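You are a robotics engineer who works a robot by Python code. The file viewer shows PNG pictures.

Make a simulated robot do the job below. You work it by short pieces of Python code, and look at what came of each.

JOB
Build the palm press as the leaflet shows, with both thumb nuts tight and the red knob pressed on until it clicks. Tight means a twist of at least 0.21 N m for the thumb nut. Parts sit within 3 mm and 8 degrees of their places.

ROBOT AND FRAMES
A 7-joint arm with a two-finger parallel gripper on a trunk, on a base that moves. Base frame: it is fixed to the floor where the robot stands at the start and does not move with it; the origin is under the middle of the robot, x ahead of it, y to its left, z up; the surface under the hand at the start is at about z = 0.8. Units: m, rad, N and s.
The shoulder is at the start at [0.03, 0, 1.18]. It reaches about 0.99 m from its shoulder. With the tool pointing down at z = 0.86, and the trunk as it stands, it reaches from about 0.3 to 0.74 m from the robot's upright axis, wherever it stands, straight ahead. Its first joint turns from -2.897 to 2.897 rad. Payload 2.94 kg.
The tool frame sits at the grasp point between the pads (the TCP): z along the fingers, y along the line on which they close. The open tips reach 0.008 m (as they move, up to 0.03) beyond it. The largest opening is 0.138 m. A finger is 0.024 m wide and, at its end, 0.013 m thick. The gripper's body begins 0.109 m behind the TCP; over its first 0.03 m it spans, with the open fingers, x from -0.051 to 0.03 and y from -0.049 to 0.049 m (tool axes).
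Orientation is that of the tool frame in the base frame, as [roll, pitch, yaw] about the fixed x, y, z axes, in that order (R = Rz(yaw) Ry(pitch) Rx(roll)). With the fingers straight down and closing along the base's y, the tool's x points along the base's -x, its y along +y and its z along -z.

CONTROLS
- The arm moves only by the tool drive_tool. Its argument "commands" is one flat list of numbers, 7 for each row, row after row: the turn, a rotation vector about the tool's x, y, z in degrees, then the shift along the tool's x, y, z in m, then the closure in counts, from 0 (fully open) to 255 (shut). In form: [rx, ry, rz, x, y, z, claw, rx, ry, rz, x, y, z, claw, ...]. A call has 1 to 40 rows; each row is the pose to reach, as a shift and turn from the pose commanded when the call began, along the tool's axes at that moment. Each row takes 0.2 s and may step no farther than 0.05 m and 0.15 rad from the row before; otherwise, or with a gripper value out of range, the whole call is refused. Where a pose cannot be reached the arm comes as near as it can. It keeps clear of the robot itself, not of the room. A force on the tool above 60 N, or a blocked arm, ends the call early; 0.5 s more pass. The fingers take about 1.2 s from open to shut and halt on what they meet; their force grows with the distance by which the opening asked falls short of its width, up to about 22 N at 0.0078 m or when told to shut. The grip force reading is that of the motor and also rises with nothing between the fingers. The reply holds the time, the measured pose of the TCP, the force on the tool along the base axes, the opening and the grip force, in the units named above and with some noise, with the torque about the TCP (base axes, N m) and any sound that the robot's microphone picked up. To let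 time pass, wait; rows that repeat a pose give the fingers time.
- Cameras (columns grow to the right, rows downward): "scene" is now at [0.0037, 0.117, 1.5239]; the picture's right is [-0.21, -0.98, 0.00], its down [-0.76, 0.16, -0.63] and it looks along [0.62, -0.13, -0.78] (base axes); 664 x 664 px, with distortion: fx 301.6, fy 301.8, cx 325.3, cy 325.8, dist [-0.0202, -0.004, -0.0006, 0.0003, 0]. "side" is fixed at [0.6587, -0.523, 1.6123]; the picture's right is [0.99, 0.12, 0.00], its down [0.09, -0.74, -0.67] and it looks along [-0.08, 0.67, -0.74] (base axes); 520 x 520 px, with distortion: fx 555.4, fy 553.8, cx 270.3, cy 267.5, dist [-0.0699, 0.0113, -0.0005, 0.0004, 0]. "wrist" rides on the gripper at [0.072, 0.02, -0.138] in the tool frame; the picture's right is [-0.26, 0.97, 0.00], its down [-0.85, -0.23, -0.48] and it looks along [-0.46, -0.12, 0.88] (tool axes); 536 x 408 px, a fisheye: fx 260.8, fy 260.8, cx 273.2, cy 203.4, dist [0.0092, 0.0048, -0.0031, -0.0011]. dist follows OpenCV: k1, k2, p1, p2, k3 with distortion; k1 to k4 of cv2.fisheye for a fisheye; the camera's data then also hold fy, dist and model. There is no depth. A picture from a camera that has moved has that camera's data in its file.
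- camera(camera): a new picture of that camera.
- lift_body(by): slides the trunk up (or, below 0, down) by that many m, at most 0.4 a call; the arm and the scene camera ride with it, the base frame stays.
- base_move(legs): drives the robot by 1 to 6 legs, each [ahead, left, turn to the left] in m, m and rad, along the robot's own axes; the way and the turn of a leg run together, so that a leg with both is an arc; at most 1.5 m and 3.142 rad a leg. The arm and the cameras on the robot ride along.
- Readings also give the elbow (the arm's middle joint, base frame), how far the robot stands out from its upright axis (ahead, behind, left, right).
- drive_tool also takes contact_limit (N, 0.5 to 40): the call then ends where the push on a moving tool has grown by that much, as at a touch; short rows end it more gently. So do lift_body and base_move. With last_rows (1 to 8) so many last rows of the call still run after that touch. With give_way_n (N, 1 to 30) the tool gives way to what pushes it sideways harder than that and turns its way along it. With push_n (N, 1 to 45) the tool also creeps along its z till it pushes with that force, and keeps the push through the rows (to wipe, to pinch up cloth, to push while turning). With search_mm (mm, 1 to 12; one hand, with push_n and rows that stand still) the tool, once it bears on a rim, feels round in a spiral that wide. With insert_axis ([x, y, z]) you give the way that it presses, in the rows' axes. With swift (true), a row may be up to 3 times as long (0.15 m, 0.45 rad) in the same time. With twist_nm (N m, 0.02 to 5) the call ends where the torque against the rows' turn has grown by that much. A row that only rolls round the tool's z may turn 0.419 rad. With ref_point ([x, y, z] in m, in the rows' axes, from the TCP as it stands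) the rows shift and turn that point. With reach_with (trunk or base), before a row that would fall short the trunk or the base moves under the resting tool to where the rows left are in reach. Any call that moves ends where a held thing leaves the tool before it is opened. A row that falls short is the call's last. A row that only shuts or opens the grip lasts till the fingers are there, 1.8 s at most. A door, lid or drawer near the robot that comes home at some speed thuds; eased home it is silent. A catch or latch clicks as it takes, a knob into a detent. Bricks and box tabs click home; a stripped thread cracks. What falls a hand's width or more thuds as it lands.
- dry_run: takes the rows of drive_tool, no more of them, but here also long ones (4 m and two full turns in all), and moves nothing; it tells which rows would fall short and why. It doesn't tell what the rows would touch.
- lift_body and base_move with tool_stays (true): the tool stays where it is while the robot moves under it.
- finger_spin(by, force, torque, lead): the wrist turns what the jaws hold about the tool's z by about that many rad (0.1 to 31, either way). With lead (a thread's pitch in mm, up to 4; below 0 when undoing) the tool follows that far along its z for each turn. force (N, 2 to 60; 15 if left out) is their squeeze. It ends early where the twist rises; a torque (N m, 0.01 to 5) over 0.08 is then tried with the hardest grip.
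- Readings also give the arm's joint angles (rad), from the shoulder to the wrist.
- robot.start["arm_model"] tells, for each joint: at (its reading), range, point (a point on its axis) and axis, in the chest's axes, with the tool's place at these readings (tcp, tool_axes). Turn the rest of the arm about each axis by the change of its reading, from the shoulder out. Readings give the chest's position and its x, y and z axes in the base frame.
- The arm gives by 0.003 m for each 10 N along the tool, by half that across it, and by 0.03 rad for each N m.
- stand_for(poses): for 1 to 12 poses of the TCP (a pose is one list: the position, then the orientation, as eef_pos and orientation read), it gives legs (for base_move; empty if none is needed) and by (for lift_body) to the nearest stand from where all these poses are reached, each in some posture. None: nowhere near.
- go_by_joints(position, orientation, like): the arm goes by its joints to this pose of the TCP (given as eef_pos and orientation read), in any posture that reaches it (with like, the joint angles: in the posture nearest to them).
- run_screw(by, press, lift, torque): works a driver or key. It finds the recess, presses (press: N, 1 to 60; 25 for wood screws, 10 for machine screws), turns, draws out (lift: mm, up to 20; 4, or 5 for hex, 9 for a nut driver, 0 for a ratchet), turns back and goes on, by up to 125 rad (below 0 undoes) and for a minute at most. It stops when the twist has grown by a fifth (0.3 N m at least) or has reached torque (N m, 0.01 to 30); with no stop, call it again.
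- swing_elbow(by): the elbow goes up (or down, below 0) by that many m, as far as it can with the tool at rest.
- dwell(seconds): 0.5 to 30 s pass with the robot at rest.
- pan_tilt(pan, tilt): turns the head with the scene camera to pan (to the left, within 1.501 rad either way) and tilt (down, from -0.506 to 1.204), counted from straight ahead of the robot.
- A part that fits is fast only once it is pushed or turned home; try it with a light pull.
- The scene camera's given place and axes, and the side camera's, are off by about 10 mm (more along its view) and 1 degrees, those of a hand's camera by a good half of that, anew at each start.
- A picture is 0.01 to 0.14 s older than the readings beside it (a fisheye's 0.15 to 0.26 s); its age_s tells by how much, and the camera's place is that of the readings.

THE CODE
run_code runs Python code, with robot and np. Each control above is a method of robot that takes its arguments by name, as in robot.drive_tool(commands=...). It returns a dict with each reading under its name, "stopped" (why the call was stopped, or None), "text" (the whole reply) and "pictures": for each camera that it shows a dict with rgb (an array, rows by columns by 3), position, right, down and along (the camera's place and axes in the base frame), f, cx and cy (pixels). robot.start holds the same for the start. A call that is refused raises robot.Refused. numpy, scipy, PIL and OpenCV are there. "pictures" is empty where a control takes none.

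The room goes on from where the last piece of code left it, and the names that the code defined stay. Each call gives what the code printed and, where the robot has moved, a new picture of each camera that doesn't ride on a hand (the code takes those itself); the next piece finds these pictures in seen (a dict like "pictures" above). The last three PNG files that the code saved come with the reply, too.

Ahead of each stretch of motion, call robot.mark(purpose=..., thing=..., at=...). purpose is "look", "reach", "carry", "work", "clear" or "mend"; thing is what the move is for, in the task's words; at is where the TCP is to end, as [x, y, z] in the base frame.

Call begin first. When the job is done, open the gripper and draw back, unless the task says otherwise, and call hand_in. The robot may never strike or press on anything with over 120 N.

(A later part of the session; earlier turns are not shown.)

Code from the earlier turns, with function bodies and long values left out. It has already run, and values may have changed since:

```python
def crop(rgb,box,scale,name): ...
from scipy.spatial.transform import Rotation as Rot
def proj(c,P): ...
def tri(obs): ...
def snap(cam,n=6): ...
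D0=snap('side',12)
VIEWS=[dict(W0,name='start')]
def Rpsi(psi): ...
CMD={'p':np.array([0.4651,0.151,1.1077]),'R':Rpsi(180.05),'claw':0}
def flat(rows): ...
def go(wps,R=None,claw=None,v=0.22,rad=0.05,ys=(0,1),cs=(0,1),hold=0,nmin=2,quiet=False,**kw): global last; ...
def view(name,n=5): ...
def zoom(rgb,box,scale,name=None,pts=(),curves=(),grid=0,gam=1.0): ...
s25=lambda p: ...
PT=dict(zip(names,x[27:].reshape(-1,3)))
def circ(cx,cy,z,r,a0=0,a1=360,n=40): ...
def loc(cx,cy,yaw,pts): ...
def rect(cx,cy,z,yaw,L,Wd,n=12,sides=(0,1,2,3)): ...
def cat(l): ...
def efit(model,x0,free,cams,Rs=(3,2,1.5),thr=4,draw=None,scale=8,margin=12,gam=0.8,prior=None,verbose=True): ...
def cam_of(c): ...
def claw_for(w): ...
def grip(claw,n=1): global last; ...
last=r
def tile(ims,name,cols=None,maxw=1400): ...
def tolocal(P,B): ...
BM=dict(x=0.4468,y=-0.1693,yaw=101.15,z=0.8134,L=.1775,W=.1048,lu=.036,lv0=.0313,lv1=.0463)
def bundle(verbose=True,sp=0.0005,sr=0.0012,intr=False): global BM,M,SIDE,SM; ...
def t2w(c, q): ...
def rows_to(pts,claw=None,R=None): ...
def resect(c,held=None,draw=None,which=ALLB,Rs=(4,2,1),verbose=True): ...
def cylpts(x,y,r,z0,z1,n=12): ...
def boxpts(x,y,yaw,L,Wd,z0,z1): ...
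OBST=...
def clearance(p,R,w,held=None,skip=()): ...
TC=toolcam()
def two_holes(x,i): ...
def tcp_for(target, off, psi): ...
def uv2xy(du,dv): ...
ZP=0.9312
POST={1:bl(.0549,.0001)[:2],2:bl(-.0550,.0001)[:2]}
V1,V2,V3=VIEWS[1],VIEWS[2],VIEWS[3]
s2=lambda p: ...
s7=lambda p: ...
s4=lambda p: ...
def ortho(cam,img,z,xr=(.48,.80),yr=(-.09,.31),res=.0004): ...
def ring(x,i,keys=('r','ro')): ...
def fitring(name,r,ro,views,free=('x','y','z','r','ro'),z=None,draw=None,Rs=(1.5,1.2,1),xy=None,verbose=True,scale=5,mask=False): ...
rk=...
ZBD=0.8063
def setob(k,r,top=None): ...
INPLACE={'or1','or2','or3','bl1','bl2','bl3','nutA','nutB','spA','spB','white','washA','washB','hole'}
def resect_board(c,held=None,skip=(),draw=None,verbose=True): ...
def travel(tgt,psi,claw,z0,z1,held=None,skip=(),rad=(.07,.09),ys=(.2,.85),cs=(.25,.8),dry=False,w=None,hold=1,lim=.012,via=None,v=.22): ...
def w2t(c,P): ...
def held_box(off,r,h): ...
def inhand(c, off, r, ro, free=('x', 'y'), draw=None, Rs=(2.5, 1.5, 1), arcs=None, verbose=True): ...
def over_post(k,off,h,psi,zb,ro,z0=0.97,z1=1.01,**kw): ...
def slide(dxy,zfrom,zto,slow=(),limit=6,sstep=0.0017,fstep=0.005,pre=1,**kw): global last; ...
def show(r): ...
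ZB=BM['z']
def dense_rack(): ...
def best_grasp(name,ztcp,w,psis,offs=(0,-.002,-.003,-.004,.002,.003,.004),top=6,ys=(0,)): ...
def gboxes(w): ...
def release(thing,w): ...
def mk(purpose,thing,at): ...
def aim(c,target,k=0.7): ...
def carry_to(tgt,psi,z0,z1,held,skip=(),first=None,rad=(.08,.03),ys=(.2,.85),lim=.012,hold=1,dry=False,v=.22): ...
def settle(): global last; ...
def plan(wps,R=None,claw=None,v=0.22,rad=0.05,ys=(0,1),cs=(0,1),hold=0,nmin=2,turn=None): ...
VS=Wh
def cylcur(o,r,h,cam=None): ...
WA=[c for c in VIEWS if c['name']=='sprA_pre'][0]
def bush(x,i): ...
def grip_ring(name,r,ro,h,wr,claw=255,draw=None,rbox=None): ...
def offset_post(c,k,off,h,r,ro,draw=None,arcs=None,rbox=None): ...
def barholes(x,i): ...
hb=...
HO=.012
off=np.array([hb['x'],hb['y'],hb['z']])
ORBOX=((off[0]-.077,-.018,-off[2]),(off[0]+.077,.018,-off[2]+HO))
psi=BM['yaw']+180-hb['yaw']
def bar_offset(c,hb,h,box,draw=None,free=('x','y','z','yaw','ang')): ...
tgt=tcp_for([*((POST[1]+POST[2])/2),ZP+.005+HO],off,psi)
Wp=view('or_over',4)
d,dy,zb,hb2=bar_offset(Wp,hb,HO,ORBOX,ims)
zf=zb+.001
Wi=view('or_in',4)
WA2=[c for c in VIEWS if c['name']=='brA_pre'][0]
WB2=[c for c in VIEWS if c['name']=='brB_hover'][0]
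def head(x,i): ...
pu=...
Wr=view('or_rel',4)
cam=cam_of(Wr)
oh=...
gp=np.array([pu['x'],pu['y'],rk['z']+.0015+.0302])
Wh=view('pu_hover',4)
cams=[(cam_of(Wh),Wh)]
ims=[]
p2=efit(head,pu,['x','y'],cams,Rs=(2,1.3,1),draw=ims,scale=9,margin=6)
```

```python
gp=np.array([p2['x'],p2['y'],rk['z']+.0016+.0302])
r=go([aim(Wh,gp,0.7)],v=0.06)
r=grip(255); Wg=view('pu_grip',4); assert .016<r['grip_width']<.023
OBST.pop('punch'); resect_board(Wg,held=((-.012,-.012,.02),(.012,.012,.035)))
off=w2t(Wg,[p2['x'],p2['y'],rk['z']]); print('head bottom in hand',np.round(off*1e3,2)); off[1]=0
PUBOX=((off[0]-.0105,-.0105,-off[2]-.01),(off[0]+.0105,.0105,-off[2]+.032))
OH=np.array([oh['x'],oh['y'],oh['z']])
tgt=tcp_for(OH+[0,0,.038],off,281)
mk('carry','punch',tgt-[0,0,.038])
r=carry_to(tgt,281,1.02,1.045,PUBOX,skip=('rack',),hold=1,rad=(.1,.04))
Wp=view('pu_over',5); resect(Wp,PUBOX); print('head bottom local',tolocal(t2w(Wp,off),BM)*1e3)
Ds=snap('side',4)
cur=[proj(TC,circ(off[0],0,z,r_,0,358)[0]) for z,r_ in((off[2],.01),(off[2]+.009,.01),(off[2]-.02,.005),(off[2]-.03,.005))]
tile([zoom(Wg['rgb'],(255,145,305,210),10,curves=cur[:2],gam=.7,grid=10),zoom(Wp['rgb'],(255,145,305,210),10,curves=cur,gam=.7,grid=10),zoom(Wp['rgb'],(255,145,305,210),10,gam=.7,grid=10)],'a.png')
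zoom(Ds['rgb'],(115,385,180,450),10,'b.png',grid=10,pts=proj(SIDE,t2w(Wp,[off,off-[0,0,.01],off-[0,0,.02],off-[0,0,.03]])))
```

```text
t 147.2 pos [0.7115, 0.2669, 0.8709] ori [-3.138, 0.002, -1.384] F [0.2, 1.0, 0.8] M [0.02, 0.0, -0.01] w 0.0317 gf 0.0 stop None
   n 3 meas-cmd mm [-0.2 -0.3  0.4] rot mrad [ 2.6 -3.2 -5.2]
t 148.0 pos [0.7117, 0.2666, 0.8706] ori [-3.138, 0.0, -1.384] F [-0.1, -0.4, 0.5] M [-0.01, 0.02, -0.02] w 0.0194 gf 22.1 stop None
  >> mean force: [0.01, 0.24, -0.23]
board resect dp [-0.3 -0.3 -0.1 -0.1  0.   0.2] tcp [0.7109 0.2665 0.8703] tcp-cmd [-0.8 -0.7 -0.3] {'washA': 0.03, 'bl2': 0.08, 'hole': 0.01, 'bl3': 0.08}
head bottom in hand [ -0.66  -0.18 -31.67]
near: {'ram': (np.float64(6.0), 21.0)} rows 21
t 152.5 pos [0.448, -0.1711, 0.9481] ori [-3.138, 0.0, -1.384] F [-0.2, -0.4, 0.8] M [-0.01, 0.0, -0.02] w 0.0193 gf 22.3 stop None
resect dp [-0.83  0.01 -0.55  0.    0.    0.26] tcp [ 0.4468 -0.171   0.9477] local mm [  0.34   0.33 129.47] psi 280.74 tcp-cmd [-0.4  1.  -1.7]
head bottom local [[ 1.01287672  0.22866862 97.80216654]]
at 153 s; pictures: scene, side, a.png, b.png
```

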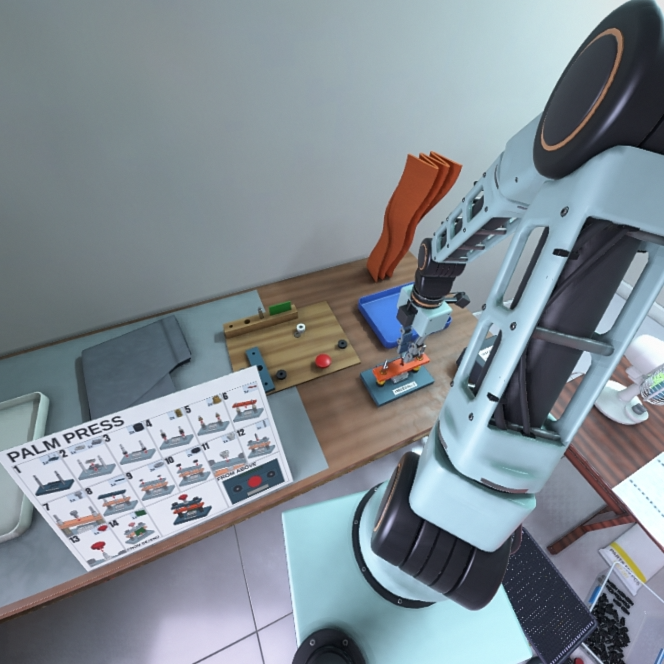

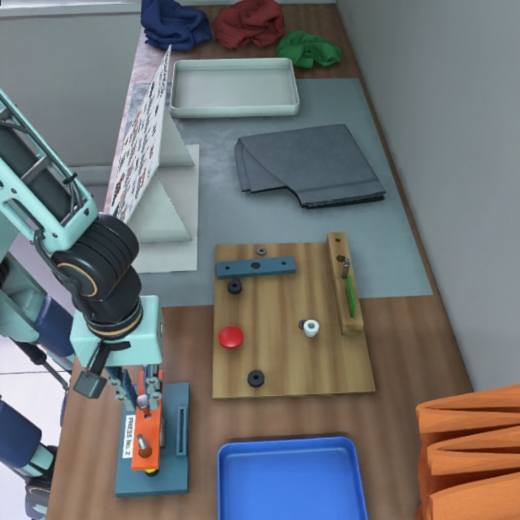

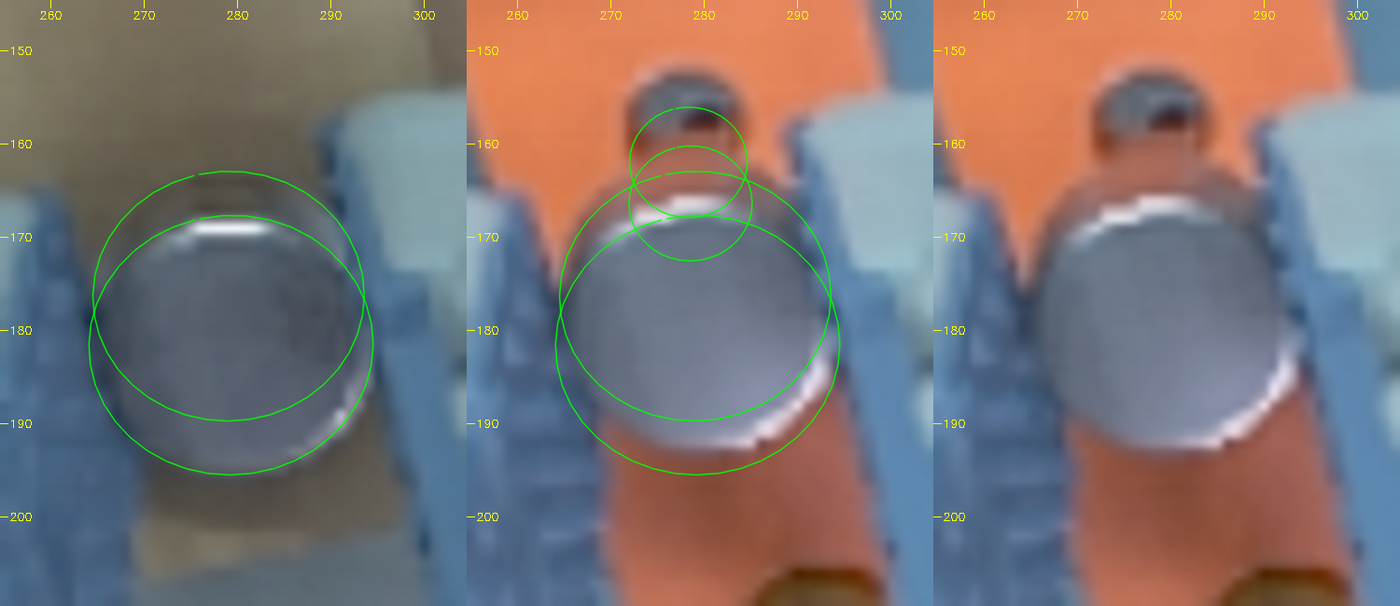

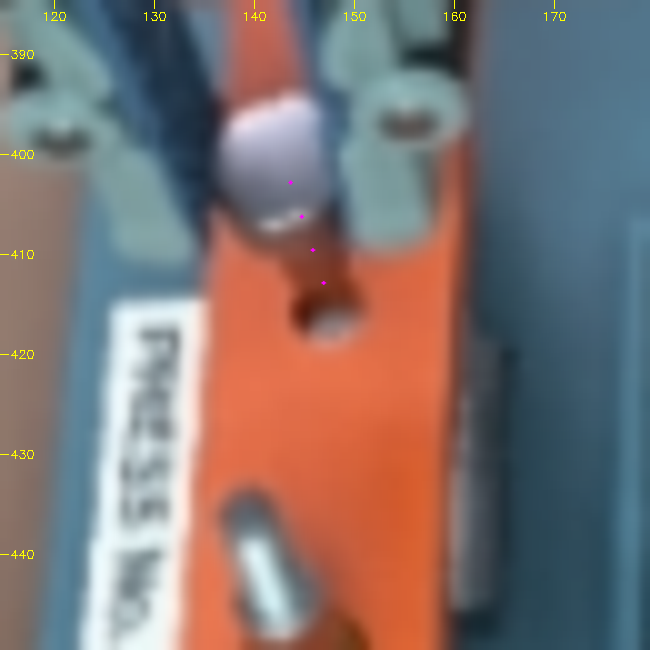

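```python
Wq=snap('wrist',16); Sq=snap('scene',6)
def stretch(a,lo=1,hi=99):
    a=a.astype(np.float32); l,h=np.percentile(a,[lo,hi],axis=(0,1)); return np.clip((a-l)/(h-l)*255,0,255).astype(np.uint8)
z1=zoom(Wq['rgb'],(260,146,300,198),14,grid=5)
a=Wq['rgb'].copy(); a[148:170,266:292]=stretch(a[148:170,266:292]); z2=zoom(a,(260,146,300,198),14,grid=5)
tile([z1,z2],'a.png')
tile([zoom(Ds['rgb'],(130,390,160,425),20,grid=5),zoom(Sq['rgb'],(388,340,423,375),20,grid=5)],'b.png')
print(proj(cam_of(Wp),circ(*OH,.0054,n=4)[0]),proj(cam_of(Wp),circ(*(OH-[0,0,.012]),.0054,n=4)[0]))
```

```text
[[271.19816168 158.63261516]
 [278.25929848 164.38070334]
 [284.45148781 157.75794681]
 [277.37541045 151.88826985]] [[271.34999435 154.12166367]
 [278.06339862 159.61475918]
 [283.94460286 153.28690136]
 [277.2179408  147.68651981]]
at 153 s; pictures: a.png, b.png
```

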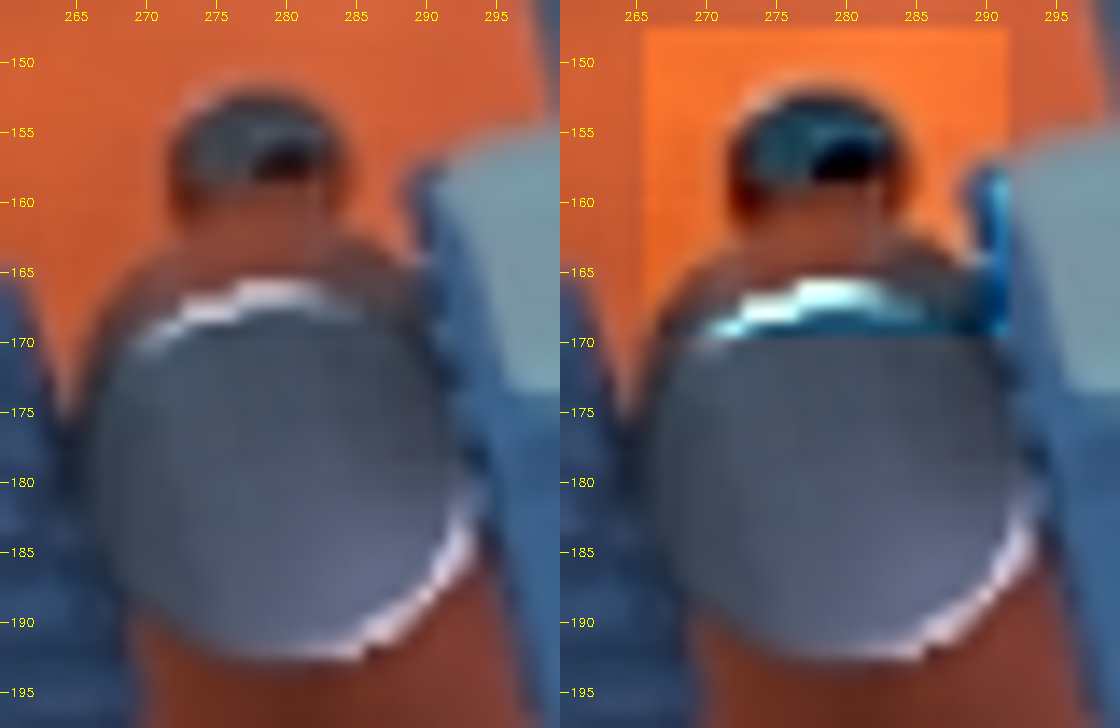

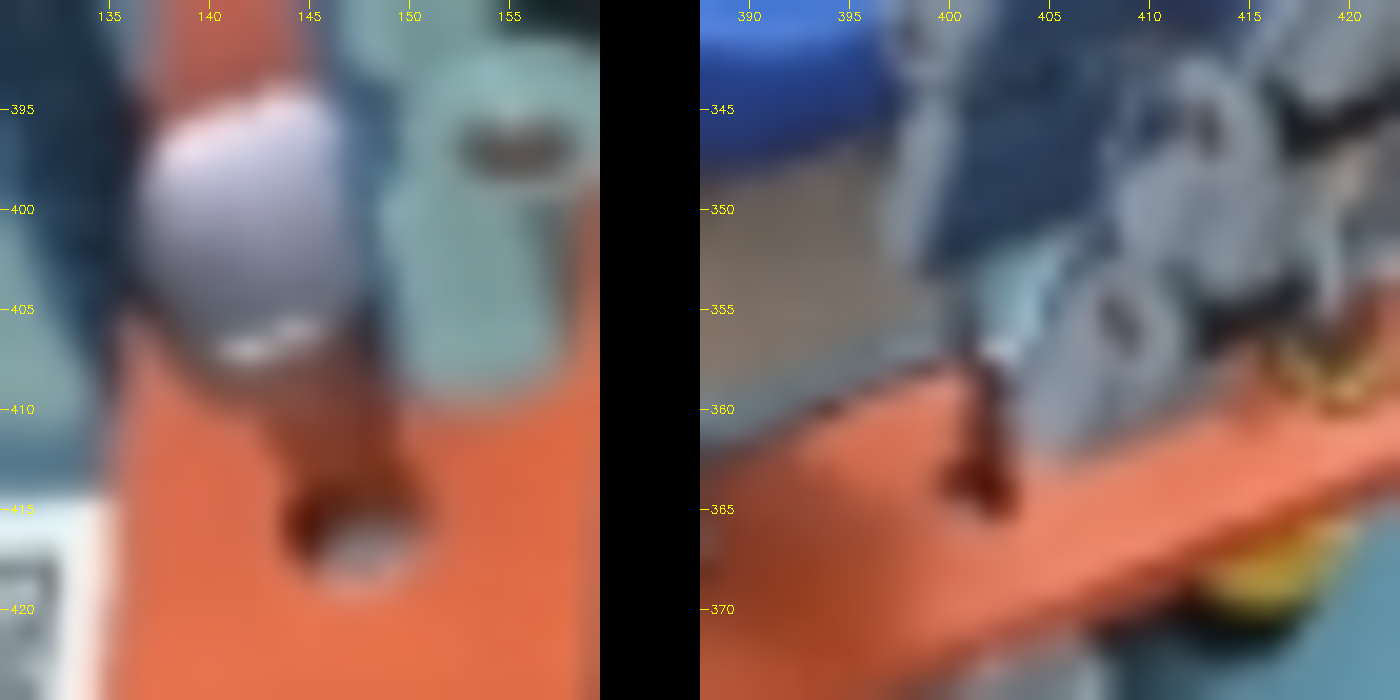

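```python
zf=.0373
r=slide(np.array([0,0.]),zf,-.001,slow=((.030,.015),(.006,-.01)),pre=0,limit=3,sstep=.0013,fstep=.004)
Wi=view('pu_in',5); resect(Wi,PUBOX); print('head bottom local (as gripped)',tolocal(t2w(Wi,off),BM)*1e3)
tile([zoom(Wi['rgb'],(255,145,305,210),10,gam=.7,grid=10),zoom(Wi['rgb'],(160,20,400,320),2.2)],'a.png')
```

```text
t 157.1 pos [0.4472, -0.172, 0.9156] ori [-3.138, 0.0, -1.384] F [-0.8, -0.2, -0.4] M [-0.02, 0.0, -0.01] w 0.0193 gf 21.9 stop stopped in row 20: the force on the tool changed by as much as was asked
   went down mm 32.5 of 38.3 rows 22
resect dp [ 0.26 -0.15 -0.3   0.    0.   -0.1 ] tcp [ 0.4464 -0.1721  0.915 ] local mm [-0.7   0.9  96.79] psi 280.76 tcp-cmd [-0.8 -0.1 -0.6]
head bottom local (as gripped) [[-0.04474699  0.77972249 65.12057255]]
at 157 s; pictures: scene, side, a.png
```

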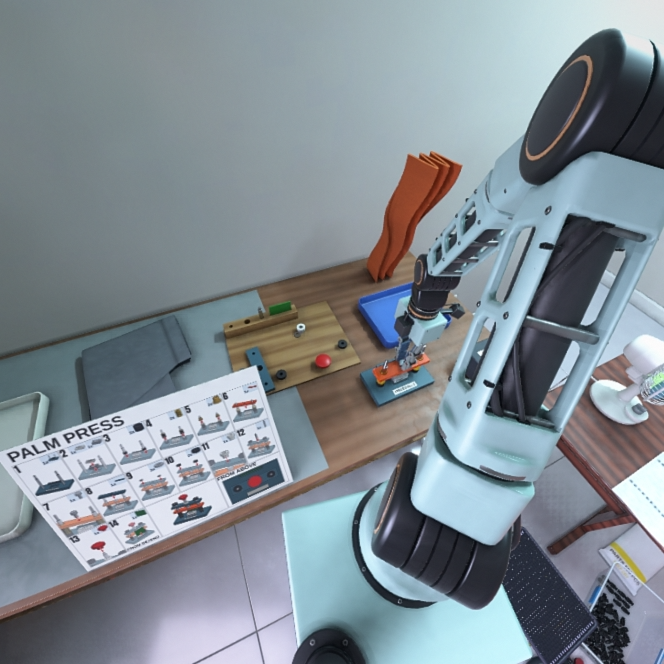

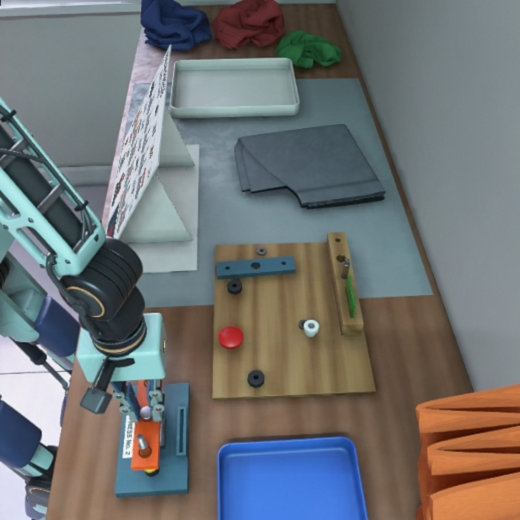

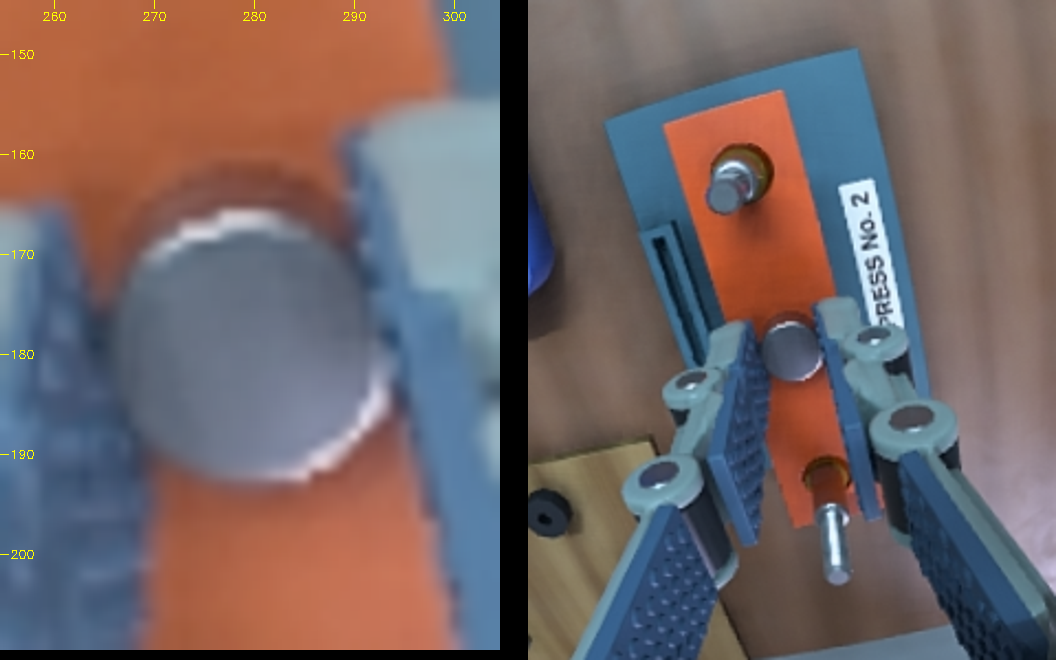

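```python
CMD['p'][2]=0.9148
release('punch',.032)
Wr=view('pu_rel',4); resect(Wr,PUBOX); cams=[(cam_of(Wr),Wr)]; ims=[]
p3=efit(lambda x,i:circ(x['x'],x['y'],x['z'],x['r'],101-80,101+80,n=20),dict(x=OH[0],y=OH[1],z=OH[2]+.0085,r=.0101),['z'],cams,Rs=(3,1.5,1),draw=ims,scale=8,margin=22)
print('head top above bar mm',(p3['z']-OH[2])*1e3,'on the rack it was',(pu['z']-rk['z'])*1e3)
tile(ims,'a.png')
OBST['punch']=cylpts(*OH[:2],.0102,OH[2],OH[2]+.009)
lc,e=tri([(cam_of(VIEWS[0]),(626/2-.5,309/2-.5)),(cam_of(V1),s25((731,175))),(SIDE,(161,165))]); print('leaflet corner',lc,e)
lt=tri([(cam_of(VIEWS[0]),(626/2-.5,309/2-.5)),(cam_of(V1),s25((731,175)))]); print(lt)
bb=efit(lambda x,i:rect(x['x'],x['y'],x['z'],x['yaw'],x['L'],x['W'],n=16),dict(x=.5557,y=.1963,z=.8177,yaw=13.8,L=.15,W=.036),['x','y','yaw','L','W'],[(cam_of(c),c) for c in(V1,V2,WA)]+[(SIDE,D0)],Rs=(2,1.5,1))
OBST['blue']=boxpts(bb['x'],bb['y'],bb['yaw'],bb['L'],bb['W'],ZBD,.8177)
for z in(.8395,.841): print({k:round(v*1e3,1) for k,v in clearance(np.array([.5557,.1963,z]),Rpsi(193.8),.044).items() if v<.04})
```

```text
t 157.6 pos [0.4472, -0.172, 0.9155] ori [-3.138, 0.0, -1.384] F [0.1, -0.1, 0.0] M [0.02, 0.03, -0.02] w 0.0323 gf 0.0 stop None
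  >> mean force: [-0.02, 0.02, -0.3]
resect dp [ 0.3  -0.14 -0.19  0.    0.   -0.38] tcp [ 0.4464 -0.1721  0.915 ] local mm [-0.62  0.92 96.85] psi 280.75 tcp-cmd [-0.8 -0.1  0.2]
{'x': 0.44703, 'y': -0.17135, 'z': 0.88686, 'r': 0.0101} mad px 0.401 n 17
head top above bar mm 7.1625505192119965 on the rack it was 8.427993059760608
leaflet corner [0.40128389 0.17913415 1.05725914] [0.00025786950248464865, 0.0024574766515393317, 0.0022711071882111455]
(array([0.39887545, 0.17823655, 1.06485936]), [0.00026819115571695385, 0.00026819115571697966])
{'x': 0.55576, 'y': 0.19621, 'z': 0.8177, 'yaw': 13.72, 'L': 0.15141, 'W': 0.03605} mad px 0.124 n 244
{'blue': np.float64(3.9), 'nutA': np.float64(20.4), 'washA': np.float64(2.0), 'leaflet': np.float64(22.6)}
{'blue': np.float64(3.9), 'nutA': np.float64(20.6), 'washA': np.float64(2.4), 'leaflet': np.float64(22.6)}
at 158 s; pictures: scene, side, a.png
```

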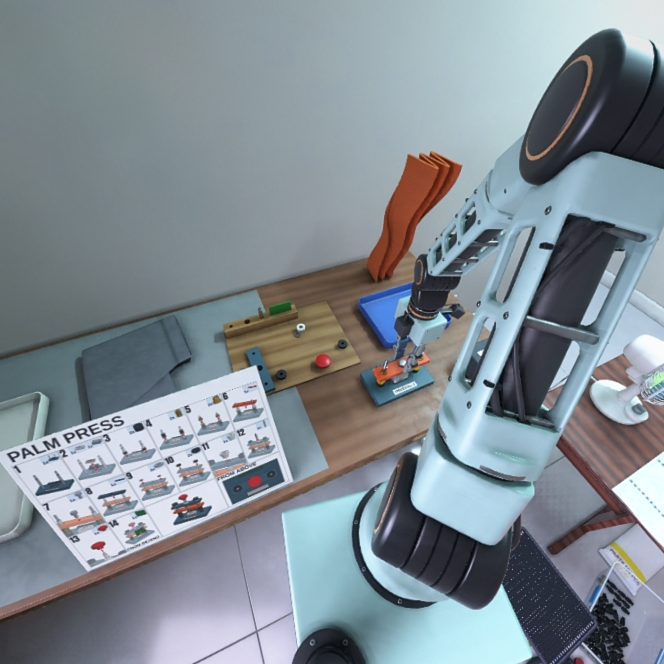

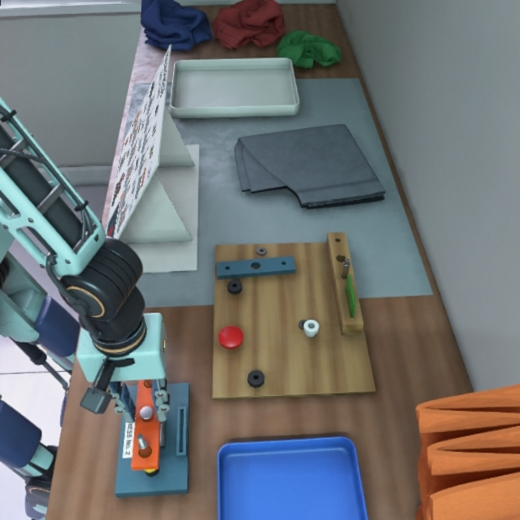

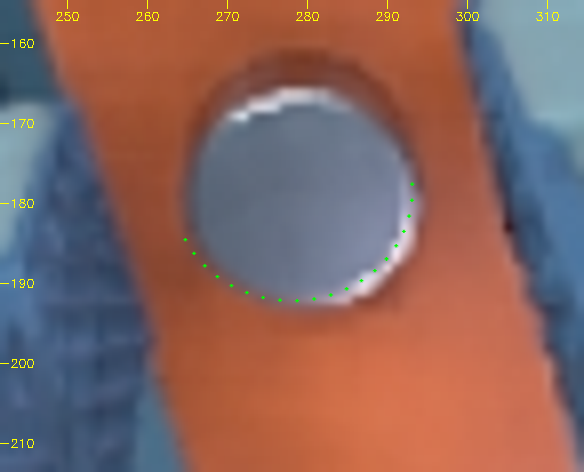

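```python
OBST['leaflet']=np.array([np.array([.235,.150,.8])+t*np.array([.170,.026,.265])+s*np.array([-.07,.42,0]) for t in np.linspace(0,1,25) for s in np.linspace(0,1,30)])
gp=tcp_for([.5557,.1963,.8395],[0.0005,0,0],193.75)
mk('reach','blue bar',gp)
r=travel([gp[0],gp[1],0.862],193.75,claw_for(.044),1.02,0.97,rad=(.05,.08),skip=('punch',),cs=(.3,.7),lim=.05)
Wh=view('bl_hover',4); resect_board(Wh)
print('in tool',np.round(w2t(Wh,PT['bl2'])*1e3,1))
crop(Wh['rgb'],(100,0,440,340),2.2,'a.png')
```

```text
near: {'post1': (np.float64(39.2), 0.0), 'post2': (np.float64(38.0), 0.0), 'blue': (np.float64(15.4), 20.0), 'nutA': (np.float64(24.6), 20.0), 'washA': (np.float64(22.4), 20.0), 'leaflet': (np.float64(36.2), 14.5), 'die': (np.float64(48.4), 0.0), 'sp2': (np.float64(36.1), 0.0), 'sp1': (np.float64(37.2), 0.0), 'ram': (np.float64(5.2), 0.0)} rows 20
t 162.0 pos [0.5566, 0.1965, 0.8641] ori [3.14, 0.001, -2.906] F [-0.7, 0.5, 0.2] M [-0.01, 0.01, 0.04] w 0.0431 gf 0.1 stop None
   n 21 meas-cmd mm [0.4 0.1 2.1] rot mrad [ 1.8 -0.6 -4.4]
board resect dp [ 0.5 -0.  -0.4  0.4 -0.   0.2] tcp [0.5562 0.1963 0.8636] tcp-cmd [ 0.  -0.2  1.6] {'nutB': 0.05, 'bl2': 0.13, 'bl1': 0.04, 'bl3': 0.08, 'nutA': 0.13}
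in tool [  0.5  -0.  -46. ]
at 162 s; pictures: scene, side, a.png
```

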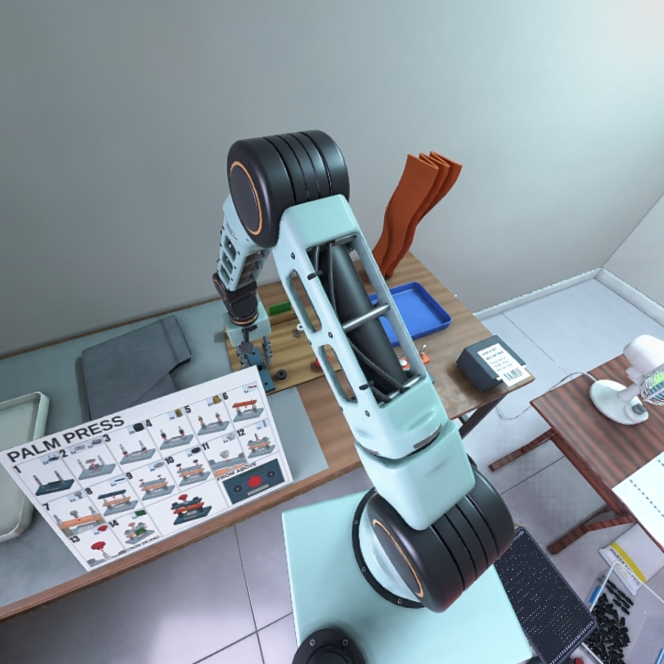

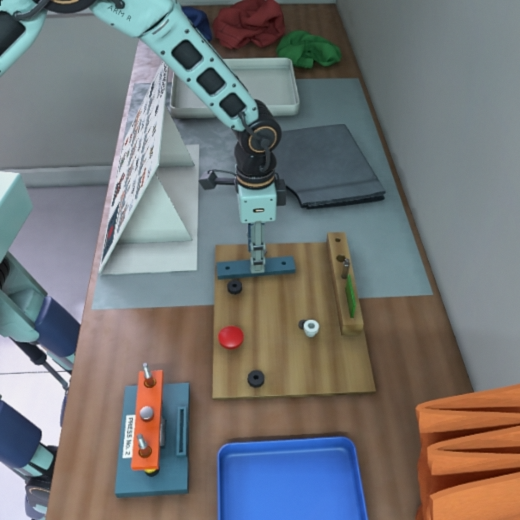

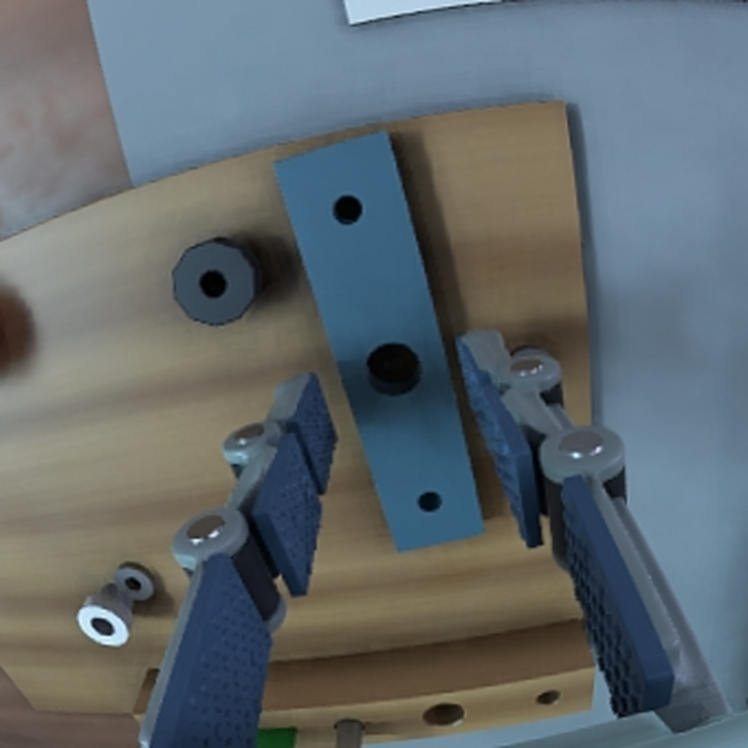

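```python
r=go([aim(Wh,gp,0.7)],v=0.06)
r=grip(255); Wg=view('bl_grip',4); assert .031<r['grip_width']<.039
for k in('bl1','bl2','bl3'): INPLACE.discard(k)
OBST.pop('blue'); ims=[]
hb=efit(barholes,dict(x=.0005,y=0,z=-.0218,yaw=0,ang=0,s=.11,re=.0044,rm=.0093),['x','y','z','yaw','re','rm'],[(TC,Wg)],Rs=(2.5,1.5,1),draw=ims,scale=3)
HL=.0114; off=np.array([hb['x'],hb['y'],hb['z']])
BLBOX=((off[0]-.077,-.018,-off[2]),(off[0]+.077,.018,-off[2]+HL))
psi=BM['yaw']+180-hb['yaw']
tgt=tcp_for([*((POST[1]+POST[2])/2),ZP+.005+HL],off,psi)+[.0005,0,0]
mk('carry','blue bar',tgt-[0,0,.03])
r=carry_to(tgt,psi,0.97,1.025,BLBOX,skip=('post1','post2'),hold=1,rad=(.09,.035),ys=(.2,.78),lim=.04)
Wp=view('bl_over',5); d,dy,zb,hb2=bar_offset(Wp,hb,HL,BLBOX,ims)
tile(ims+[zoom(Wp['rgb'],(160,20,400,300),2.5)],'a.png')
```

```text
t 162.8 pos [0.5575, 0.1972, 0.839] ori [3.14, 0.001, -2.906] F [0.3, 0.5, 1.1] M [-0.03, 0.03, 0.0] w 0.0431 gf 0.1 stop None
   n 3 meas-cmd mm [1.3 0.7 0.6] rot mrad [ 1.8 -0.6 -4.4]
t 163.6 pos [0.5575, 0.1971, 0.8391] ori [3.14, 0.001, -2.906] F [-0.6, 0.0, 0.0] M [-0.04, 0.15, -0.03] w 0.0362 gf 21.8 stop None
  >> mean force: [0.01, -0.07, -0.14]
{'x': 0.00011, 'y': 2e-05, 'z': -0.02122, 'yaw': 0.16, 'ang': 0.0, 's': 0.11, 're': 0.00443, 'rm': 0.0094} mad px 0.141 n 105
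near: {'nutA': (np.float64(15.4), 0.0), 'washA': (np.float64(4.9), 0.0), 'leaflet': (np.float64(34.1), 5.5)} rows 22
t 168.3 pos [0.4478, -0.1721, 0.9705] ori [3.136, -0.002, -1.388] F [-0.1, -0.5, -0.9] M [0.04, 0.01, -0.02] w 0.0362 gf 21.9 stop None
resect dp [0.14 0.37 0.22 0.   0.   0.12] tcp [ 0.447  -0.171   0.9706] local mm [  0.32   0.08 152.37] psi 280.5 tcp-cmd [-0.5  0.3  1.8]
{'x': 0.00021, 'y': -0.00014, 'z': -0.02071, 'yaw': 0.16, 'ang': 0.32, 's': 0.11, 're': 0.00443, 'rm': 0.0094} mad px 0.122 n 107
bottom local z mm [119.8 120.7] needs xy mm [[-0.05, -0.08], [0.61, 0.15]] dyaw 0.36
at 168 s; pictures: scene, side, a.png
```

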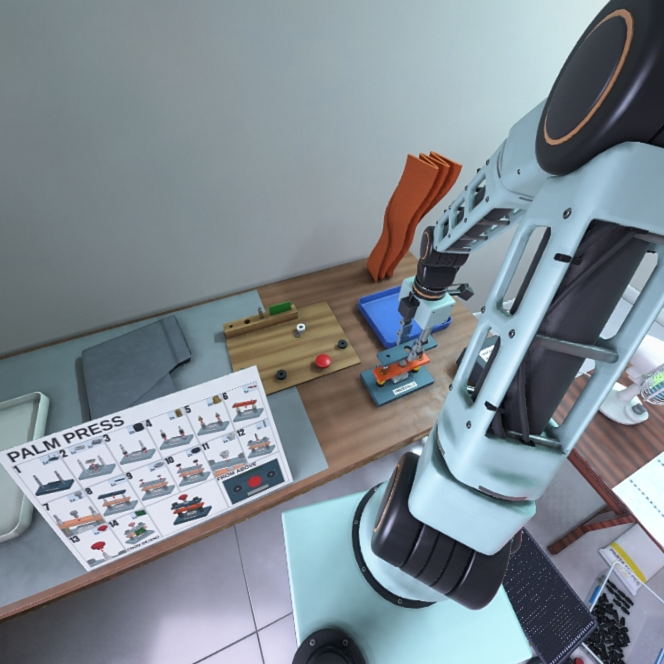

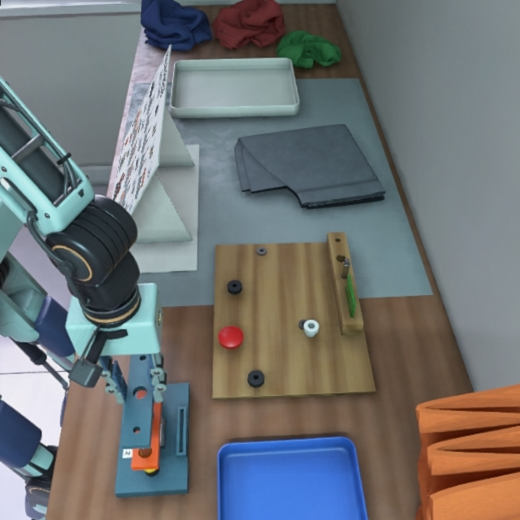

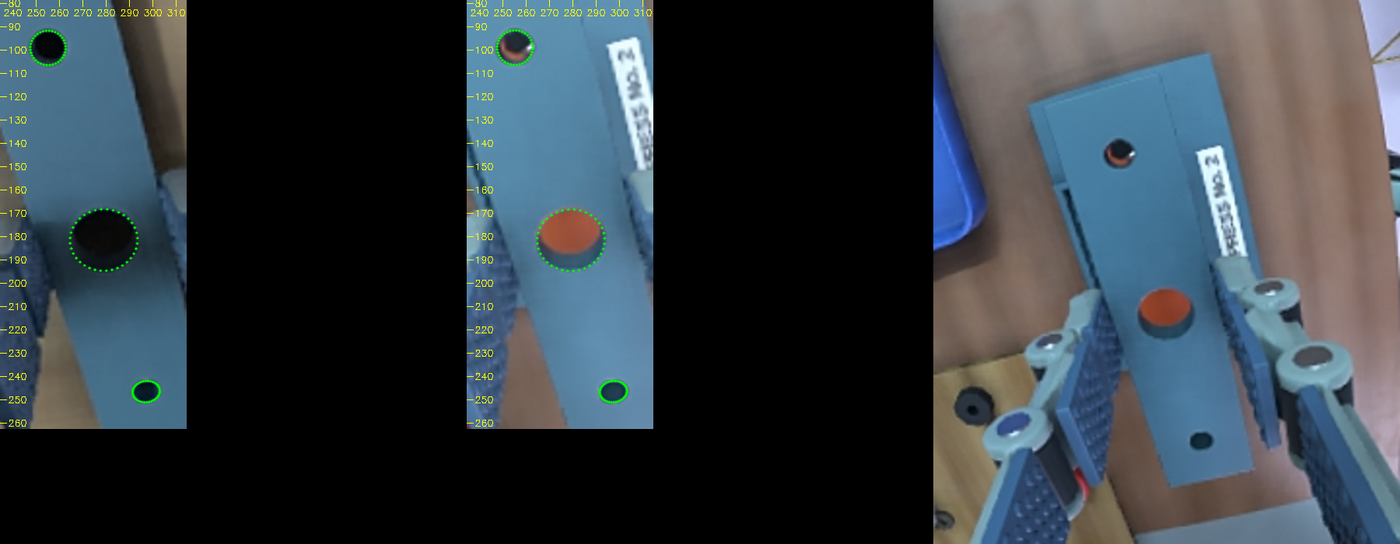

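```python
def slide(dxy,zfrom,zto,slow=(),limit=6,sstep=0.0017,fstep=0.005,pre=1,dyaw=0,**kw):
    global last
    p0=CMD['p']+[dxy[0],dxy[1],0]; pts=[p0]*pre; z=zfrom
    while z>zto+1e-6:
        st=fstep
        for hi,lo in slow:
            if lo<z<=hi+1e-6: st=sstep
            elif z>hi: st=min(st,max(z-hi,sstep))
        z=max(zto,z-st); pts.append(p0-[0,0,zfrom-z])
    assert len(pts)<=40,len(pts)
    z0=last['eef_pos'][2]; R=Rot.from_rotvec([0,0,np.radians(dyaw)]).as_matrix()@CMD['R']
    r=robot.drive_tool(commands=flat(rows_to(pts,R=R)),contact_limit=limit,**kw); last=r; CMD['R']=R
    if r['stopped'] is None: CMD['p']=pts[-1]
    else: CMD['p']=np.array([p0[0],p0[1],r['eef_pos'][2]])
    show(r); print('   went down mm',round((z0-r['eef_pos'][2])*1e3,1),'of',round((zfrom-zto)*1e3,1),'rows',len(pts)); return r
r=slide(d*.7,zb,ZB+.084,slow=((ZB+.116,ZB+.109),(ZB+.092,ZB)),pre=0,limit=4,dyaw=dy*.9,sstep=.0015,fstep=.004)
Wi=view('bl_in',4); resect(Wi,BLBOX); print('bar top local',tolocal(t2w(Wi,[hb2['x'],hb2['y'],hb2['z']]),BM)*1e3)
zoom(Wi['rgb'],(160,20,400,320),3,'a.png')
```

```text
t 172.1 pos [0.4484, -0.1713, 0.9373] ori [3.139, 0.0, -1.379] F [-0.1, 0.8, -0.2] M [-0.06, -0.04, 0.0] w 0.0362 gf 22.1 stop stopped in row 16: the force on the tool changed by as much as was asked
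   went down mm 33.2 of 36.3 rows 16
resect dp [ 0.54 -0.39 -0.32  0.    0.    0.82] tcp [ 0.4479 -0.1715  0.9362] local mm [ -0.36  -0.7  118.02] psi 281.0 tcp-cmd [ 0.2 -0.3 -1.1]
bar top local [[-0.60974556 -0.49409784 97.31052098]]
at 172 s; pictures: scene, side, a.png
```

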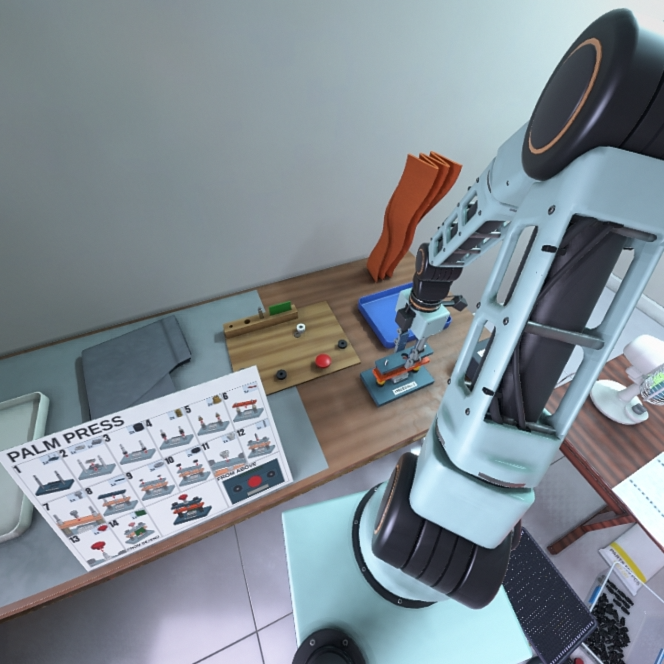

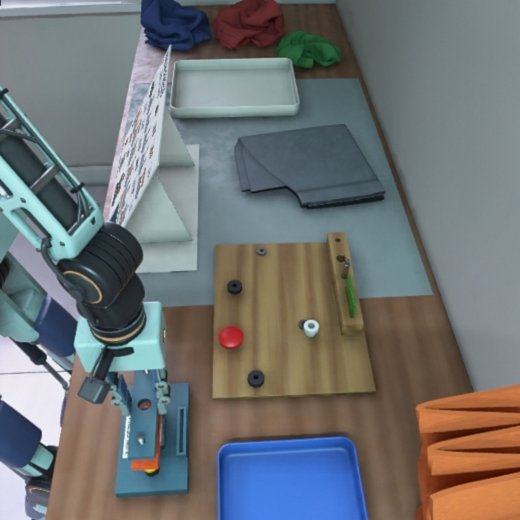

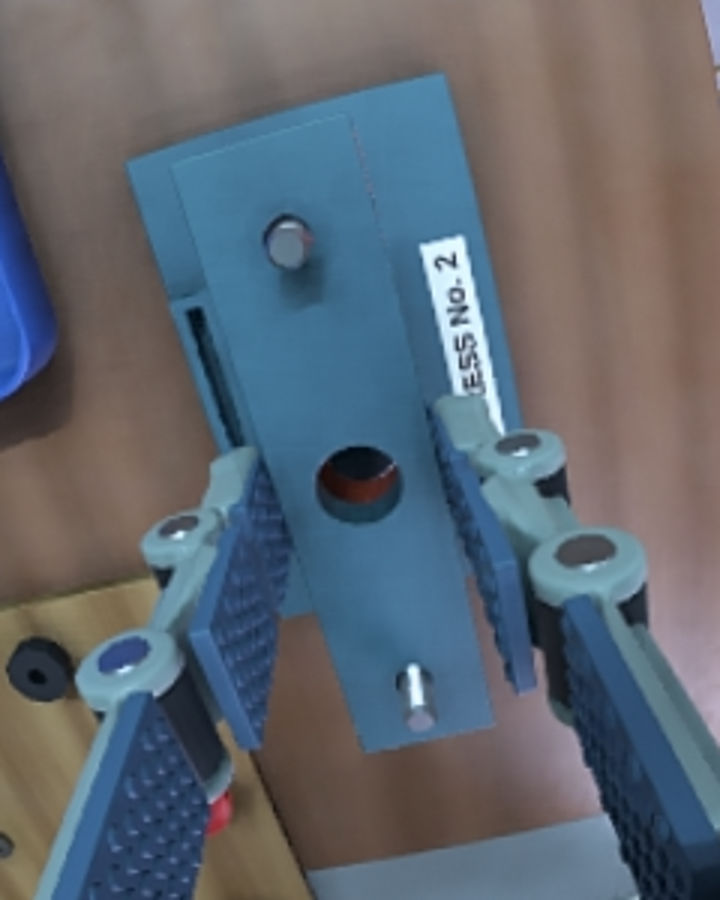

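```python
CMD['p'][2]=0.9360
release('blue bar',.046)
Wr=view('bl_rel',4); resect(Wr,BLBOX); cam=cam_of(Wr)
bh=efit(lambda x,i:cat([circ(x['x'],x['y'],x['z'],x['r']),rect(x['x'],x['y'],x['z'],x['yaw'],x['L'],x['W'],n=24,sides=(0,))]),dict(x=BM['x'],y=BM['y'],z=ZB+.0975,r=.0094,yaw=101,L=.1514,W=.036),['x','y','r','L','yaw'],[(cam,Wr)],Rs=(2,1.3,1))
print(tolocal([bh['x'],bh['y'],bh['z']],BM)*1e3)
ZT=ZB+.0975
OBST['top']=boxpts(BM['x'],BM['y'],BM['yaw'],.152,.036,ZB+.086,ZT)
gp=np.array([PT['washA'][0]+.0005,PT['washA'][1],ZBD+.0305])
mk('reach','washer',gp)
r=travel([gp[0],gp[1],0.848],281,claw_for(.030),1.02,0.97,rad=(.05,.09),skip=('top',),cs=(.3,.7),lim=.04)
Wh=view('waA_hover',4); resect_board(Wh)
g=fitring('washA',.00418,.00996,[Wh],free=('x','y'))
print('in tool',np.round(w2t(Wh,[g['x'],g['y'],g['z']])*1e3,1))
crop(Wh['rgb'],(100,0,440,340),2,'a.png')
```

```text
t 172.6 pos [0.4484, -0.1714, 0.9373] ori [3.139, 0.0, -1.379] F [-0.1, 0.5, 0.9] M [0.01, -0.03, 0.0] w 0.0459 gf 0.0 stop None
  >> mean force: [-0.15, 0.11, -0.09]
resect dp [ 0.54 -0.35 -0.19  0.    0.    0.35] tcp [ 0.4479 -0.1715  0.9363] local mm [ -0.39  -0.7  118.14] psi 280.97 tcp-cmd [ 0.2 -0.3  0.3]
{'x': 0.44769, 'y': -0.17188, 'z': 0.9157, 'r': 0.00935, 'yaw': 101.34, 'L': 0.15163, 'W': 0.036} mad px 0.126 n 64
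[[-0.68368304 -0.41205745 97.5       ]]
near: {'washA': (np.float64(9.0), 18.0), 'ram': (np.float64(27.4), 0.0), 'punch': (np.float64(21.8), 0.0)} rows 18
t 176.6 pos [0.5626, 0.2441, 0.8486] ori [-3.14, -0.001, -1.38] F [-0.4, -0.7, -0.6] M [-0.01, 0.01, -0.03] w 0.0303 gf 0.0 stop None
   n 19 meas-cmd mm [ 0.9 -0.9  0.6] rot mrad [-0.7 -1.8 -1.2]
board resect dp [-0.4  0.   1.  -0.2 -0.3  0.6] tcp [0.5616 0.2447 0.8489] tcp-cmd [-0.1 -0.3  0.9] {'washA': 0.05, 'hole': 0.05}
washA {'x': 0.56127, 'y': 0.24504, 'z': 0.81029, 'r': 0.00418, 'ro': 0.00996} mad px 0.114 n 71
in tool [ -0.4  -0.3 -38.6]
at 177 s; pictures: scene, side, a.png
```

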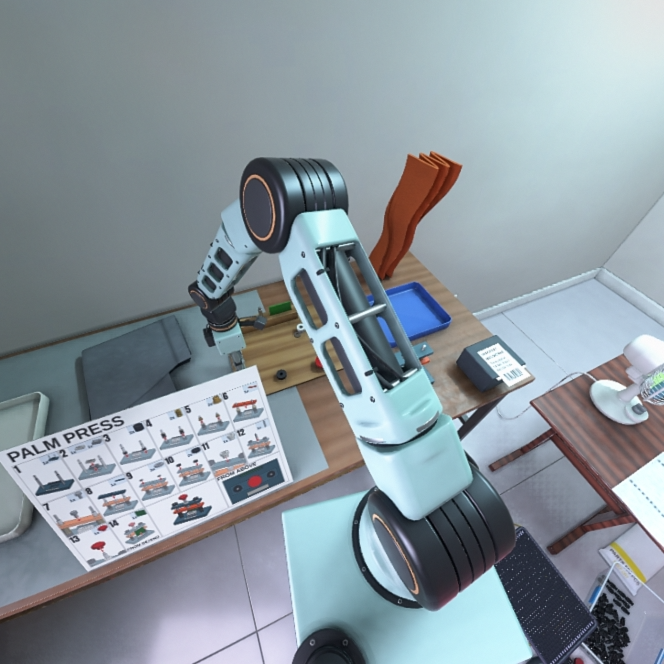

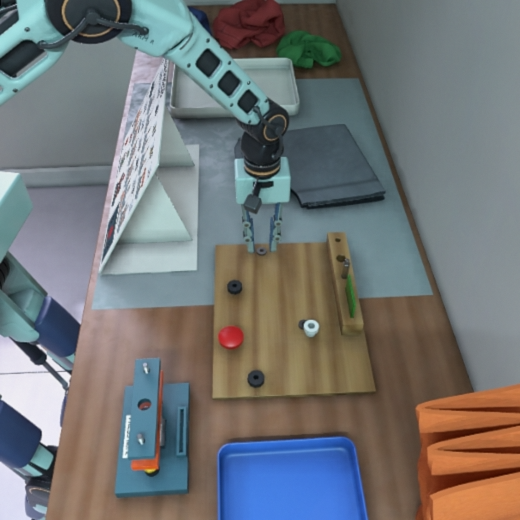

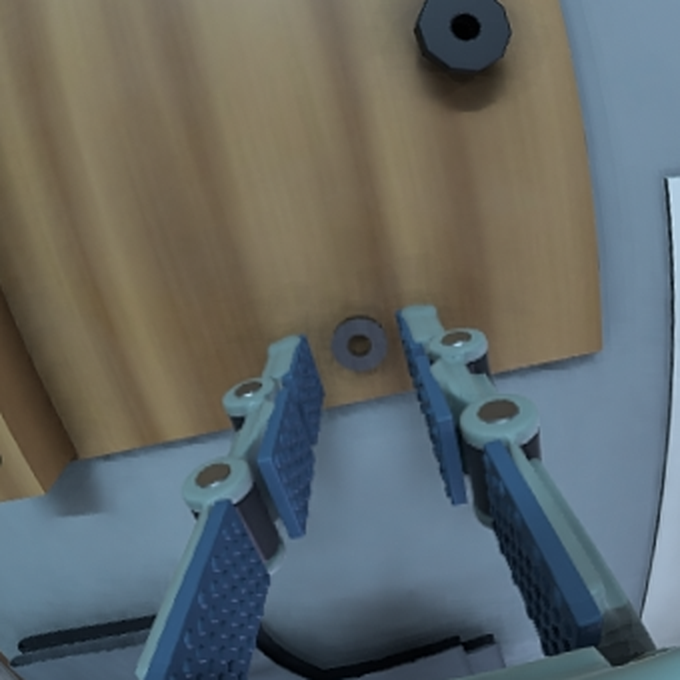

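```python
def touch_down(dxy,h,back=0.0006,extra=.0025,limit=2.5):
    global last
    p0=CMD['p']+[dxy[0],dxy[1],0]; pts=[]; z=h
    while z>-extra:
        z-= min(.004,max(z-.003,.001)); pts.append(p0-[0,0,h-z])
    pts.append(pts[-1]+[0,0,back]); z0=last['eef_pos'][2]
    r=robot.drive_tool(commands=flat(rows_to(pts)),contact_limit=limit,last_rows=1); last=r
    CMD['p']=pts[-1] if r['stopped'] is None else np.array([p0[0],p0[1],r['eef_pos'][2]])
    show(r); print('   went down mm',round((z0-r['eef_pos'][2])*1e3,1),'expected',round((h-back)*1e3,1)); return r
r=touch_down((0,0.0002),0.0127)
r=grip(255); Wg=view('waA_grip',5); resect_board(Wg,skip=('washA',))
ims=[]
o=w2t(Wg,PT['washA']); print(np.round(o*1e3,2))
offz=inhand(Wg,[o[0],0,o[2]],.00418,.00996,free=('x','y','z'))
off=inhand(Wg,[o[0],0,o[2]],.00418,.00996,draw=ims)
tile(ims+[zoom(Wg['rgb'],(235,140,325,220),5,gam=.8)],'a.png')
```

```text
t 178.8 pos [0.562, 0.2444, 0.8383] ori [-3.14, -0.001, -1.38] F [0.4, -0.2, 0.4] M [0.0, 0.01, 0.02] w 0.0303 gf 0.1 stop None
  >> a touch in row 7; it went on from row 10
   went down mm 10.3 expected 12.1
t 179.6 pos [0.5621, 0.2444, 0.8383] ori [-3.14, -0.001, -1.38] F [-0.3, -0.1, 0.1] M [0.01, 0.0, -0.01] w 0.0199 gf 22.1 stop None
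  >> mean force: [0.13, -0.1, 0.14]
board resect dp [ 0.1  0.2  0.2 -0.  -0.   0. ] tcp [0.5615 0.2446 0.8378] tcp-cmd [-0.2 -0.6  4.9] {'hole': 0.0}
[ -0.49  -0.22 -27.5 ]
{'x': 0.00012, 'y': -0.00012, 'z': -0.02549, 'r': 0.00418, 'ro': 0.00996} mad px 0.081 n 67
{'x': -0.00072, 'y': 4e-05, 'z': -0.0275, 'r': 0.00418, 'ro': 0.00996} mad px 0.123 n 66
at 180 s; pictures: scene, side, a.png
```

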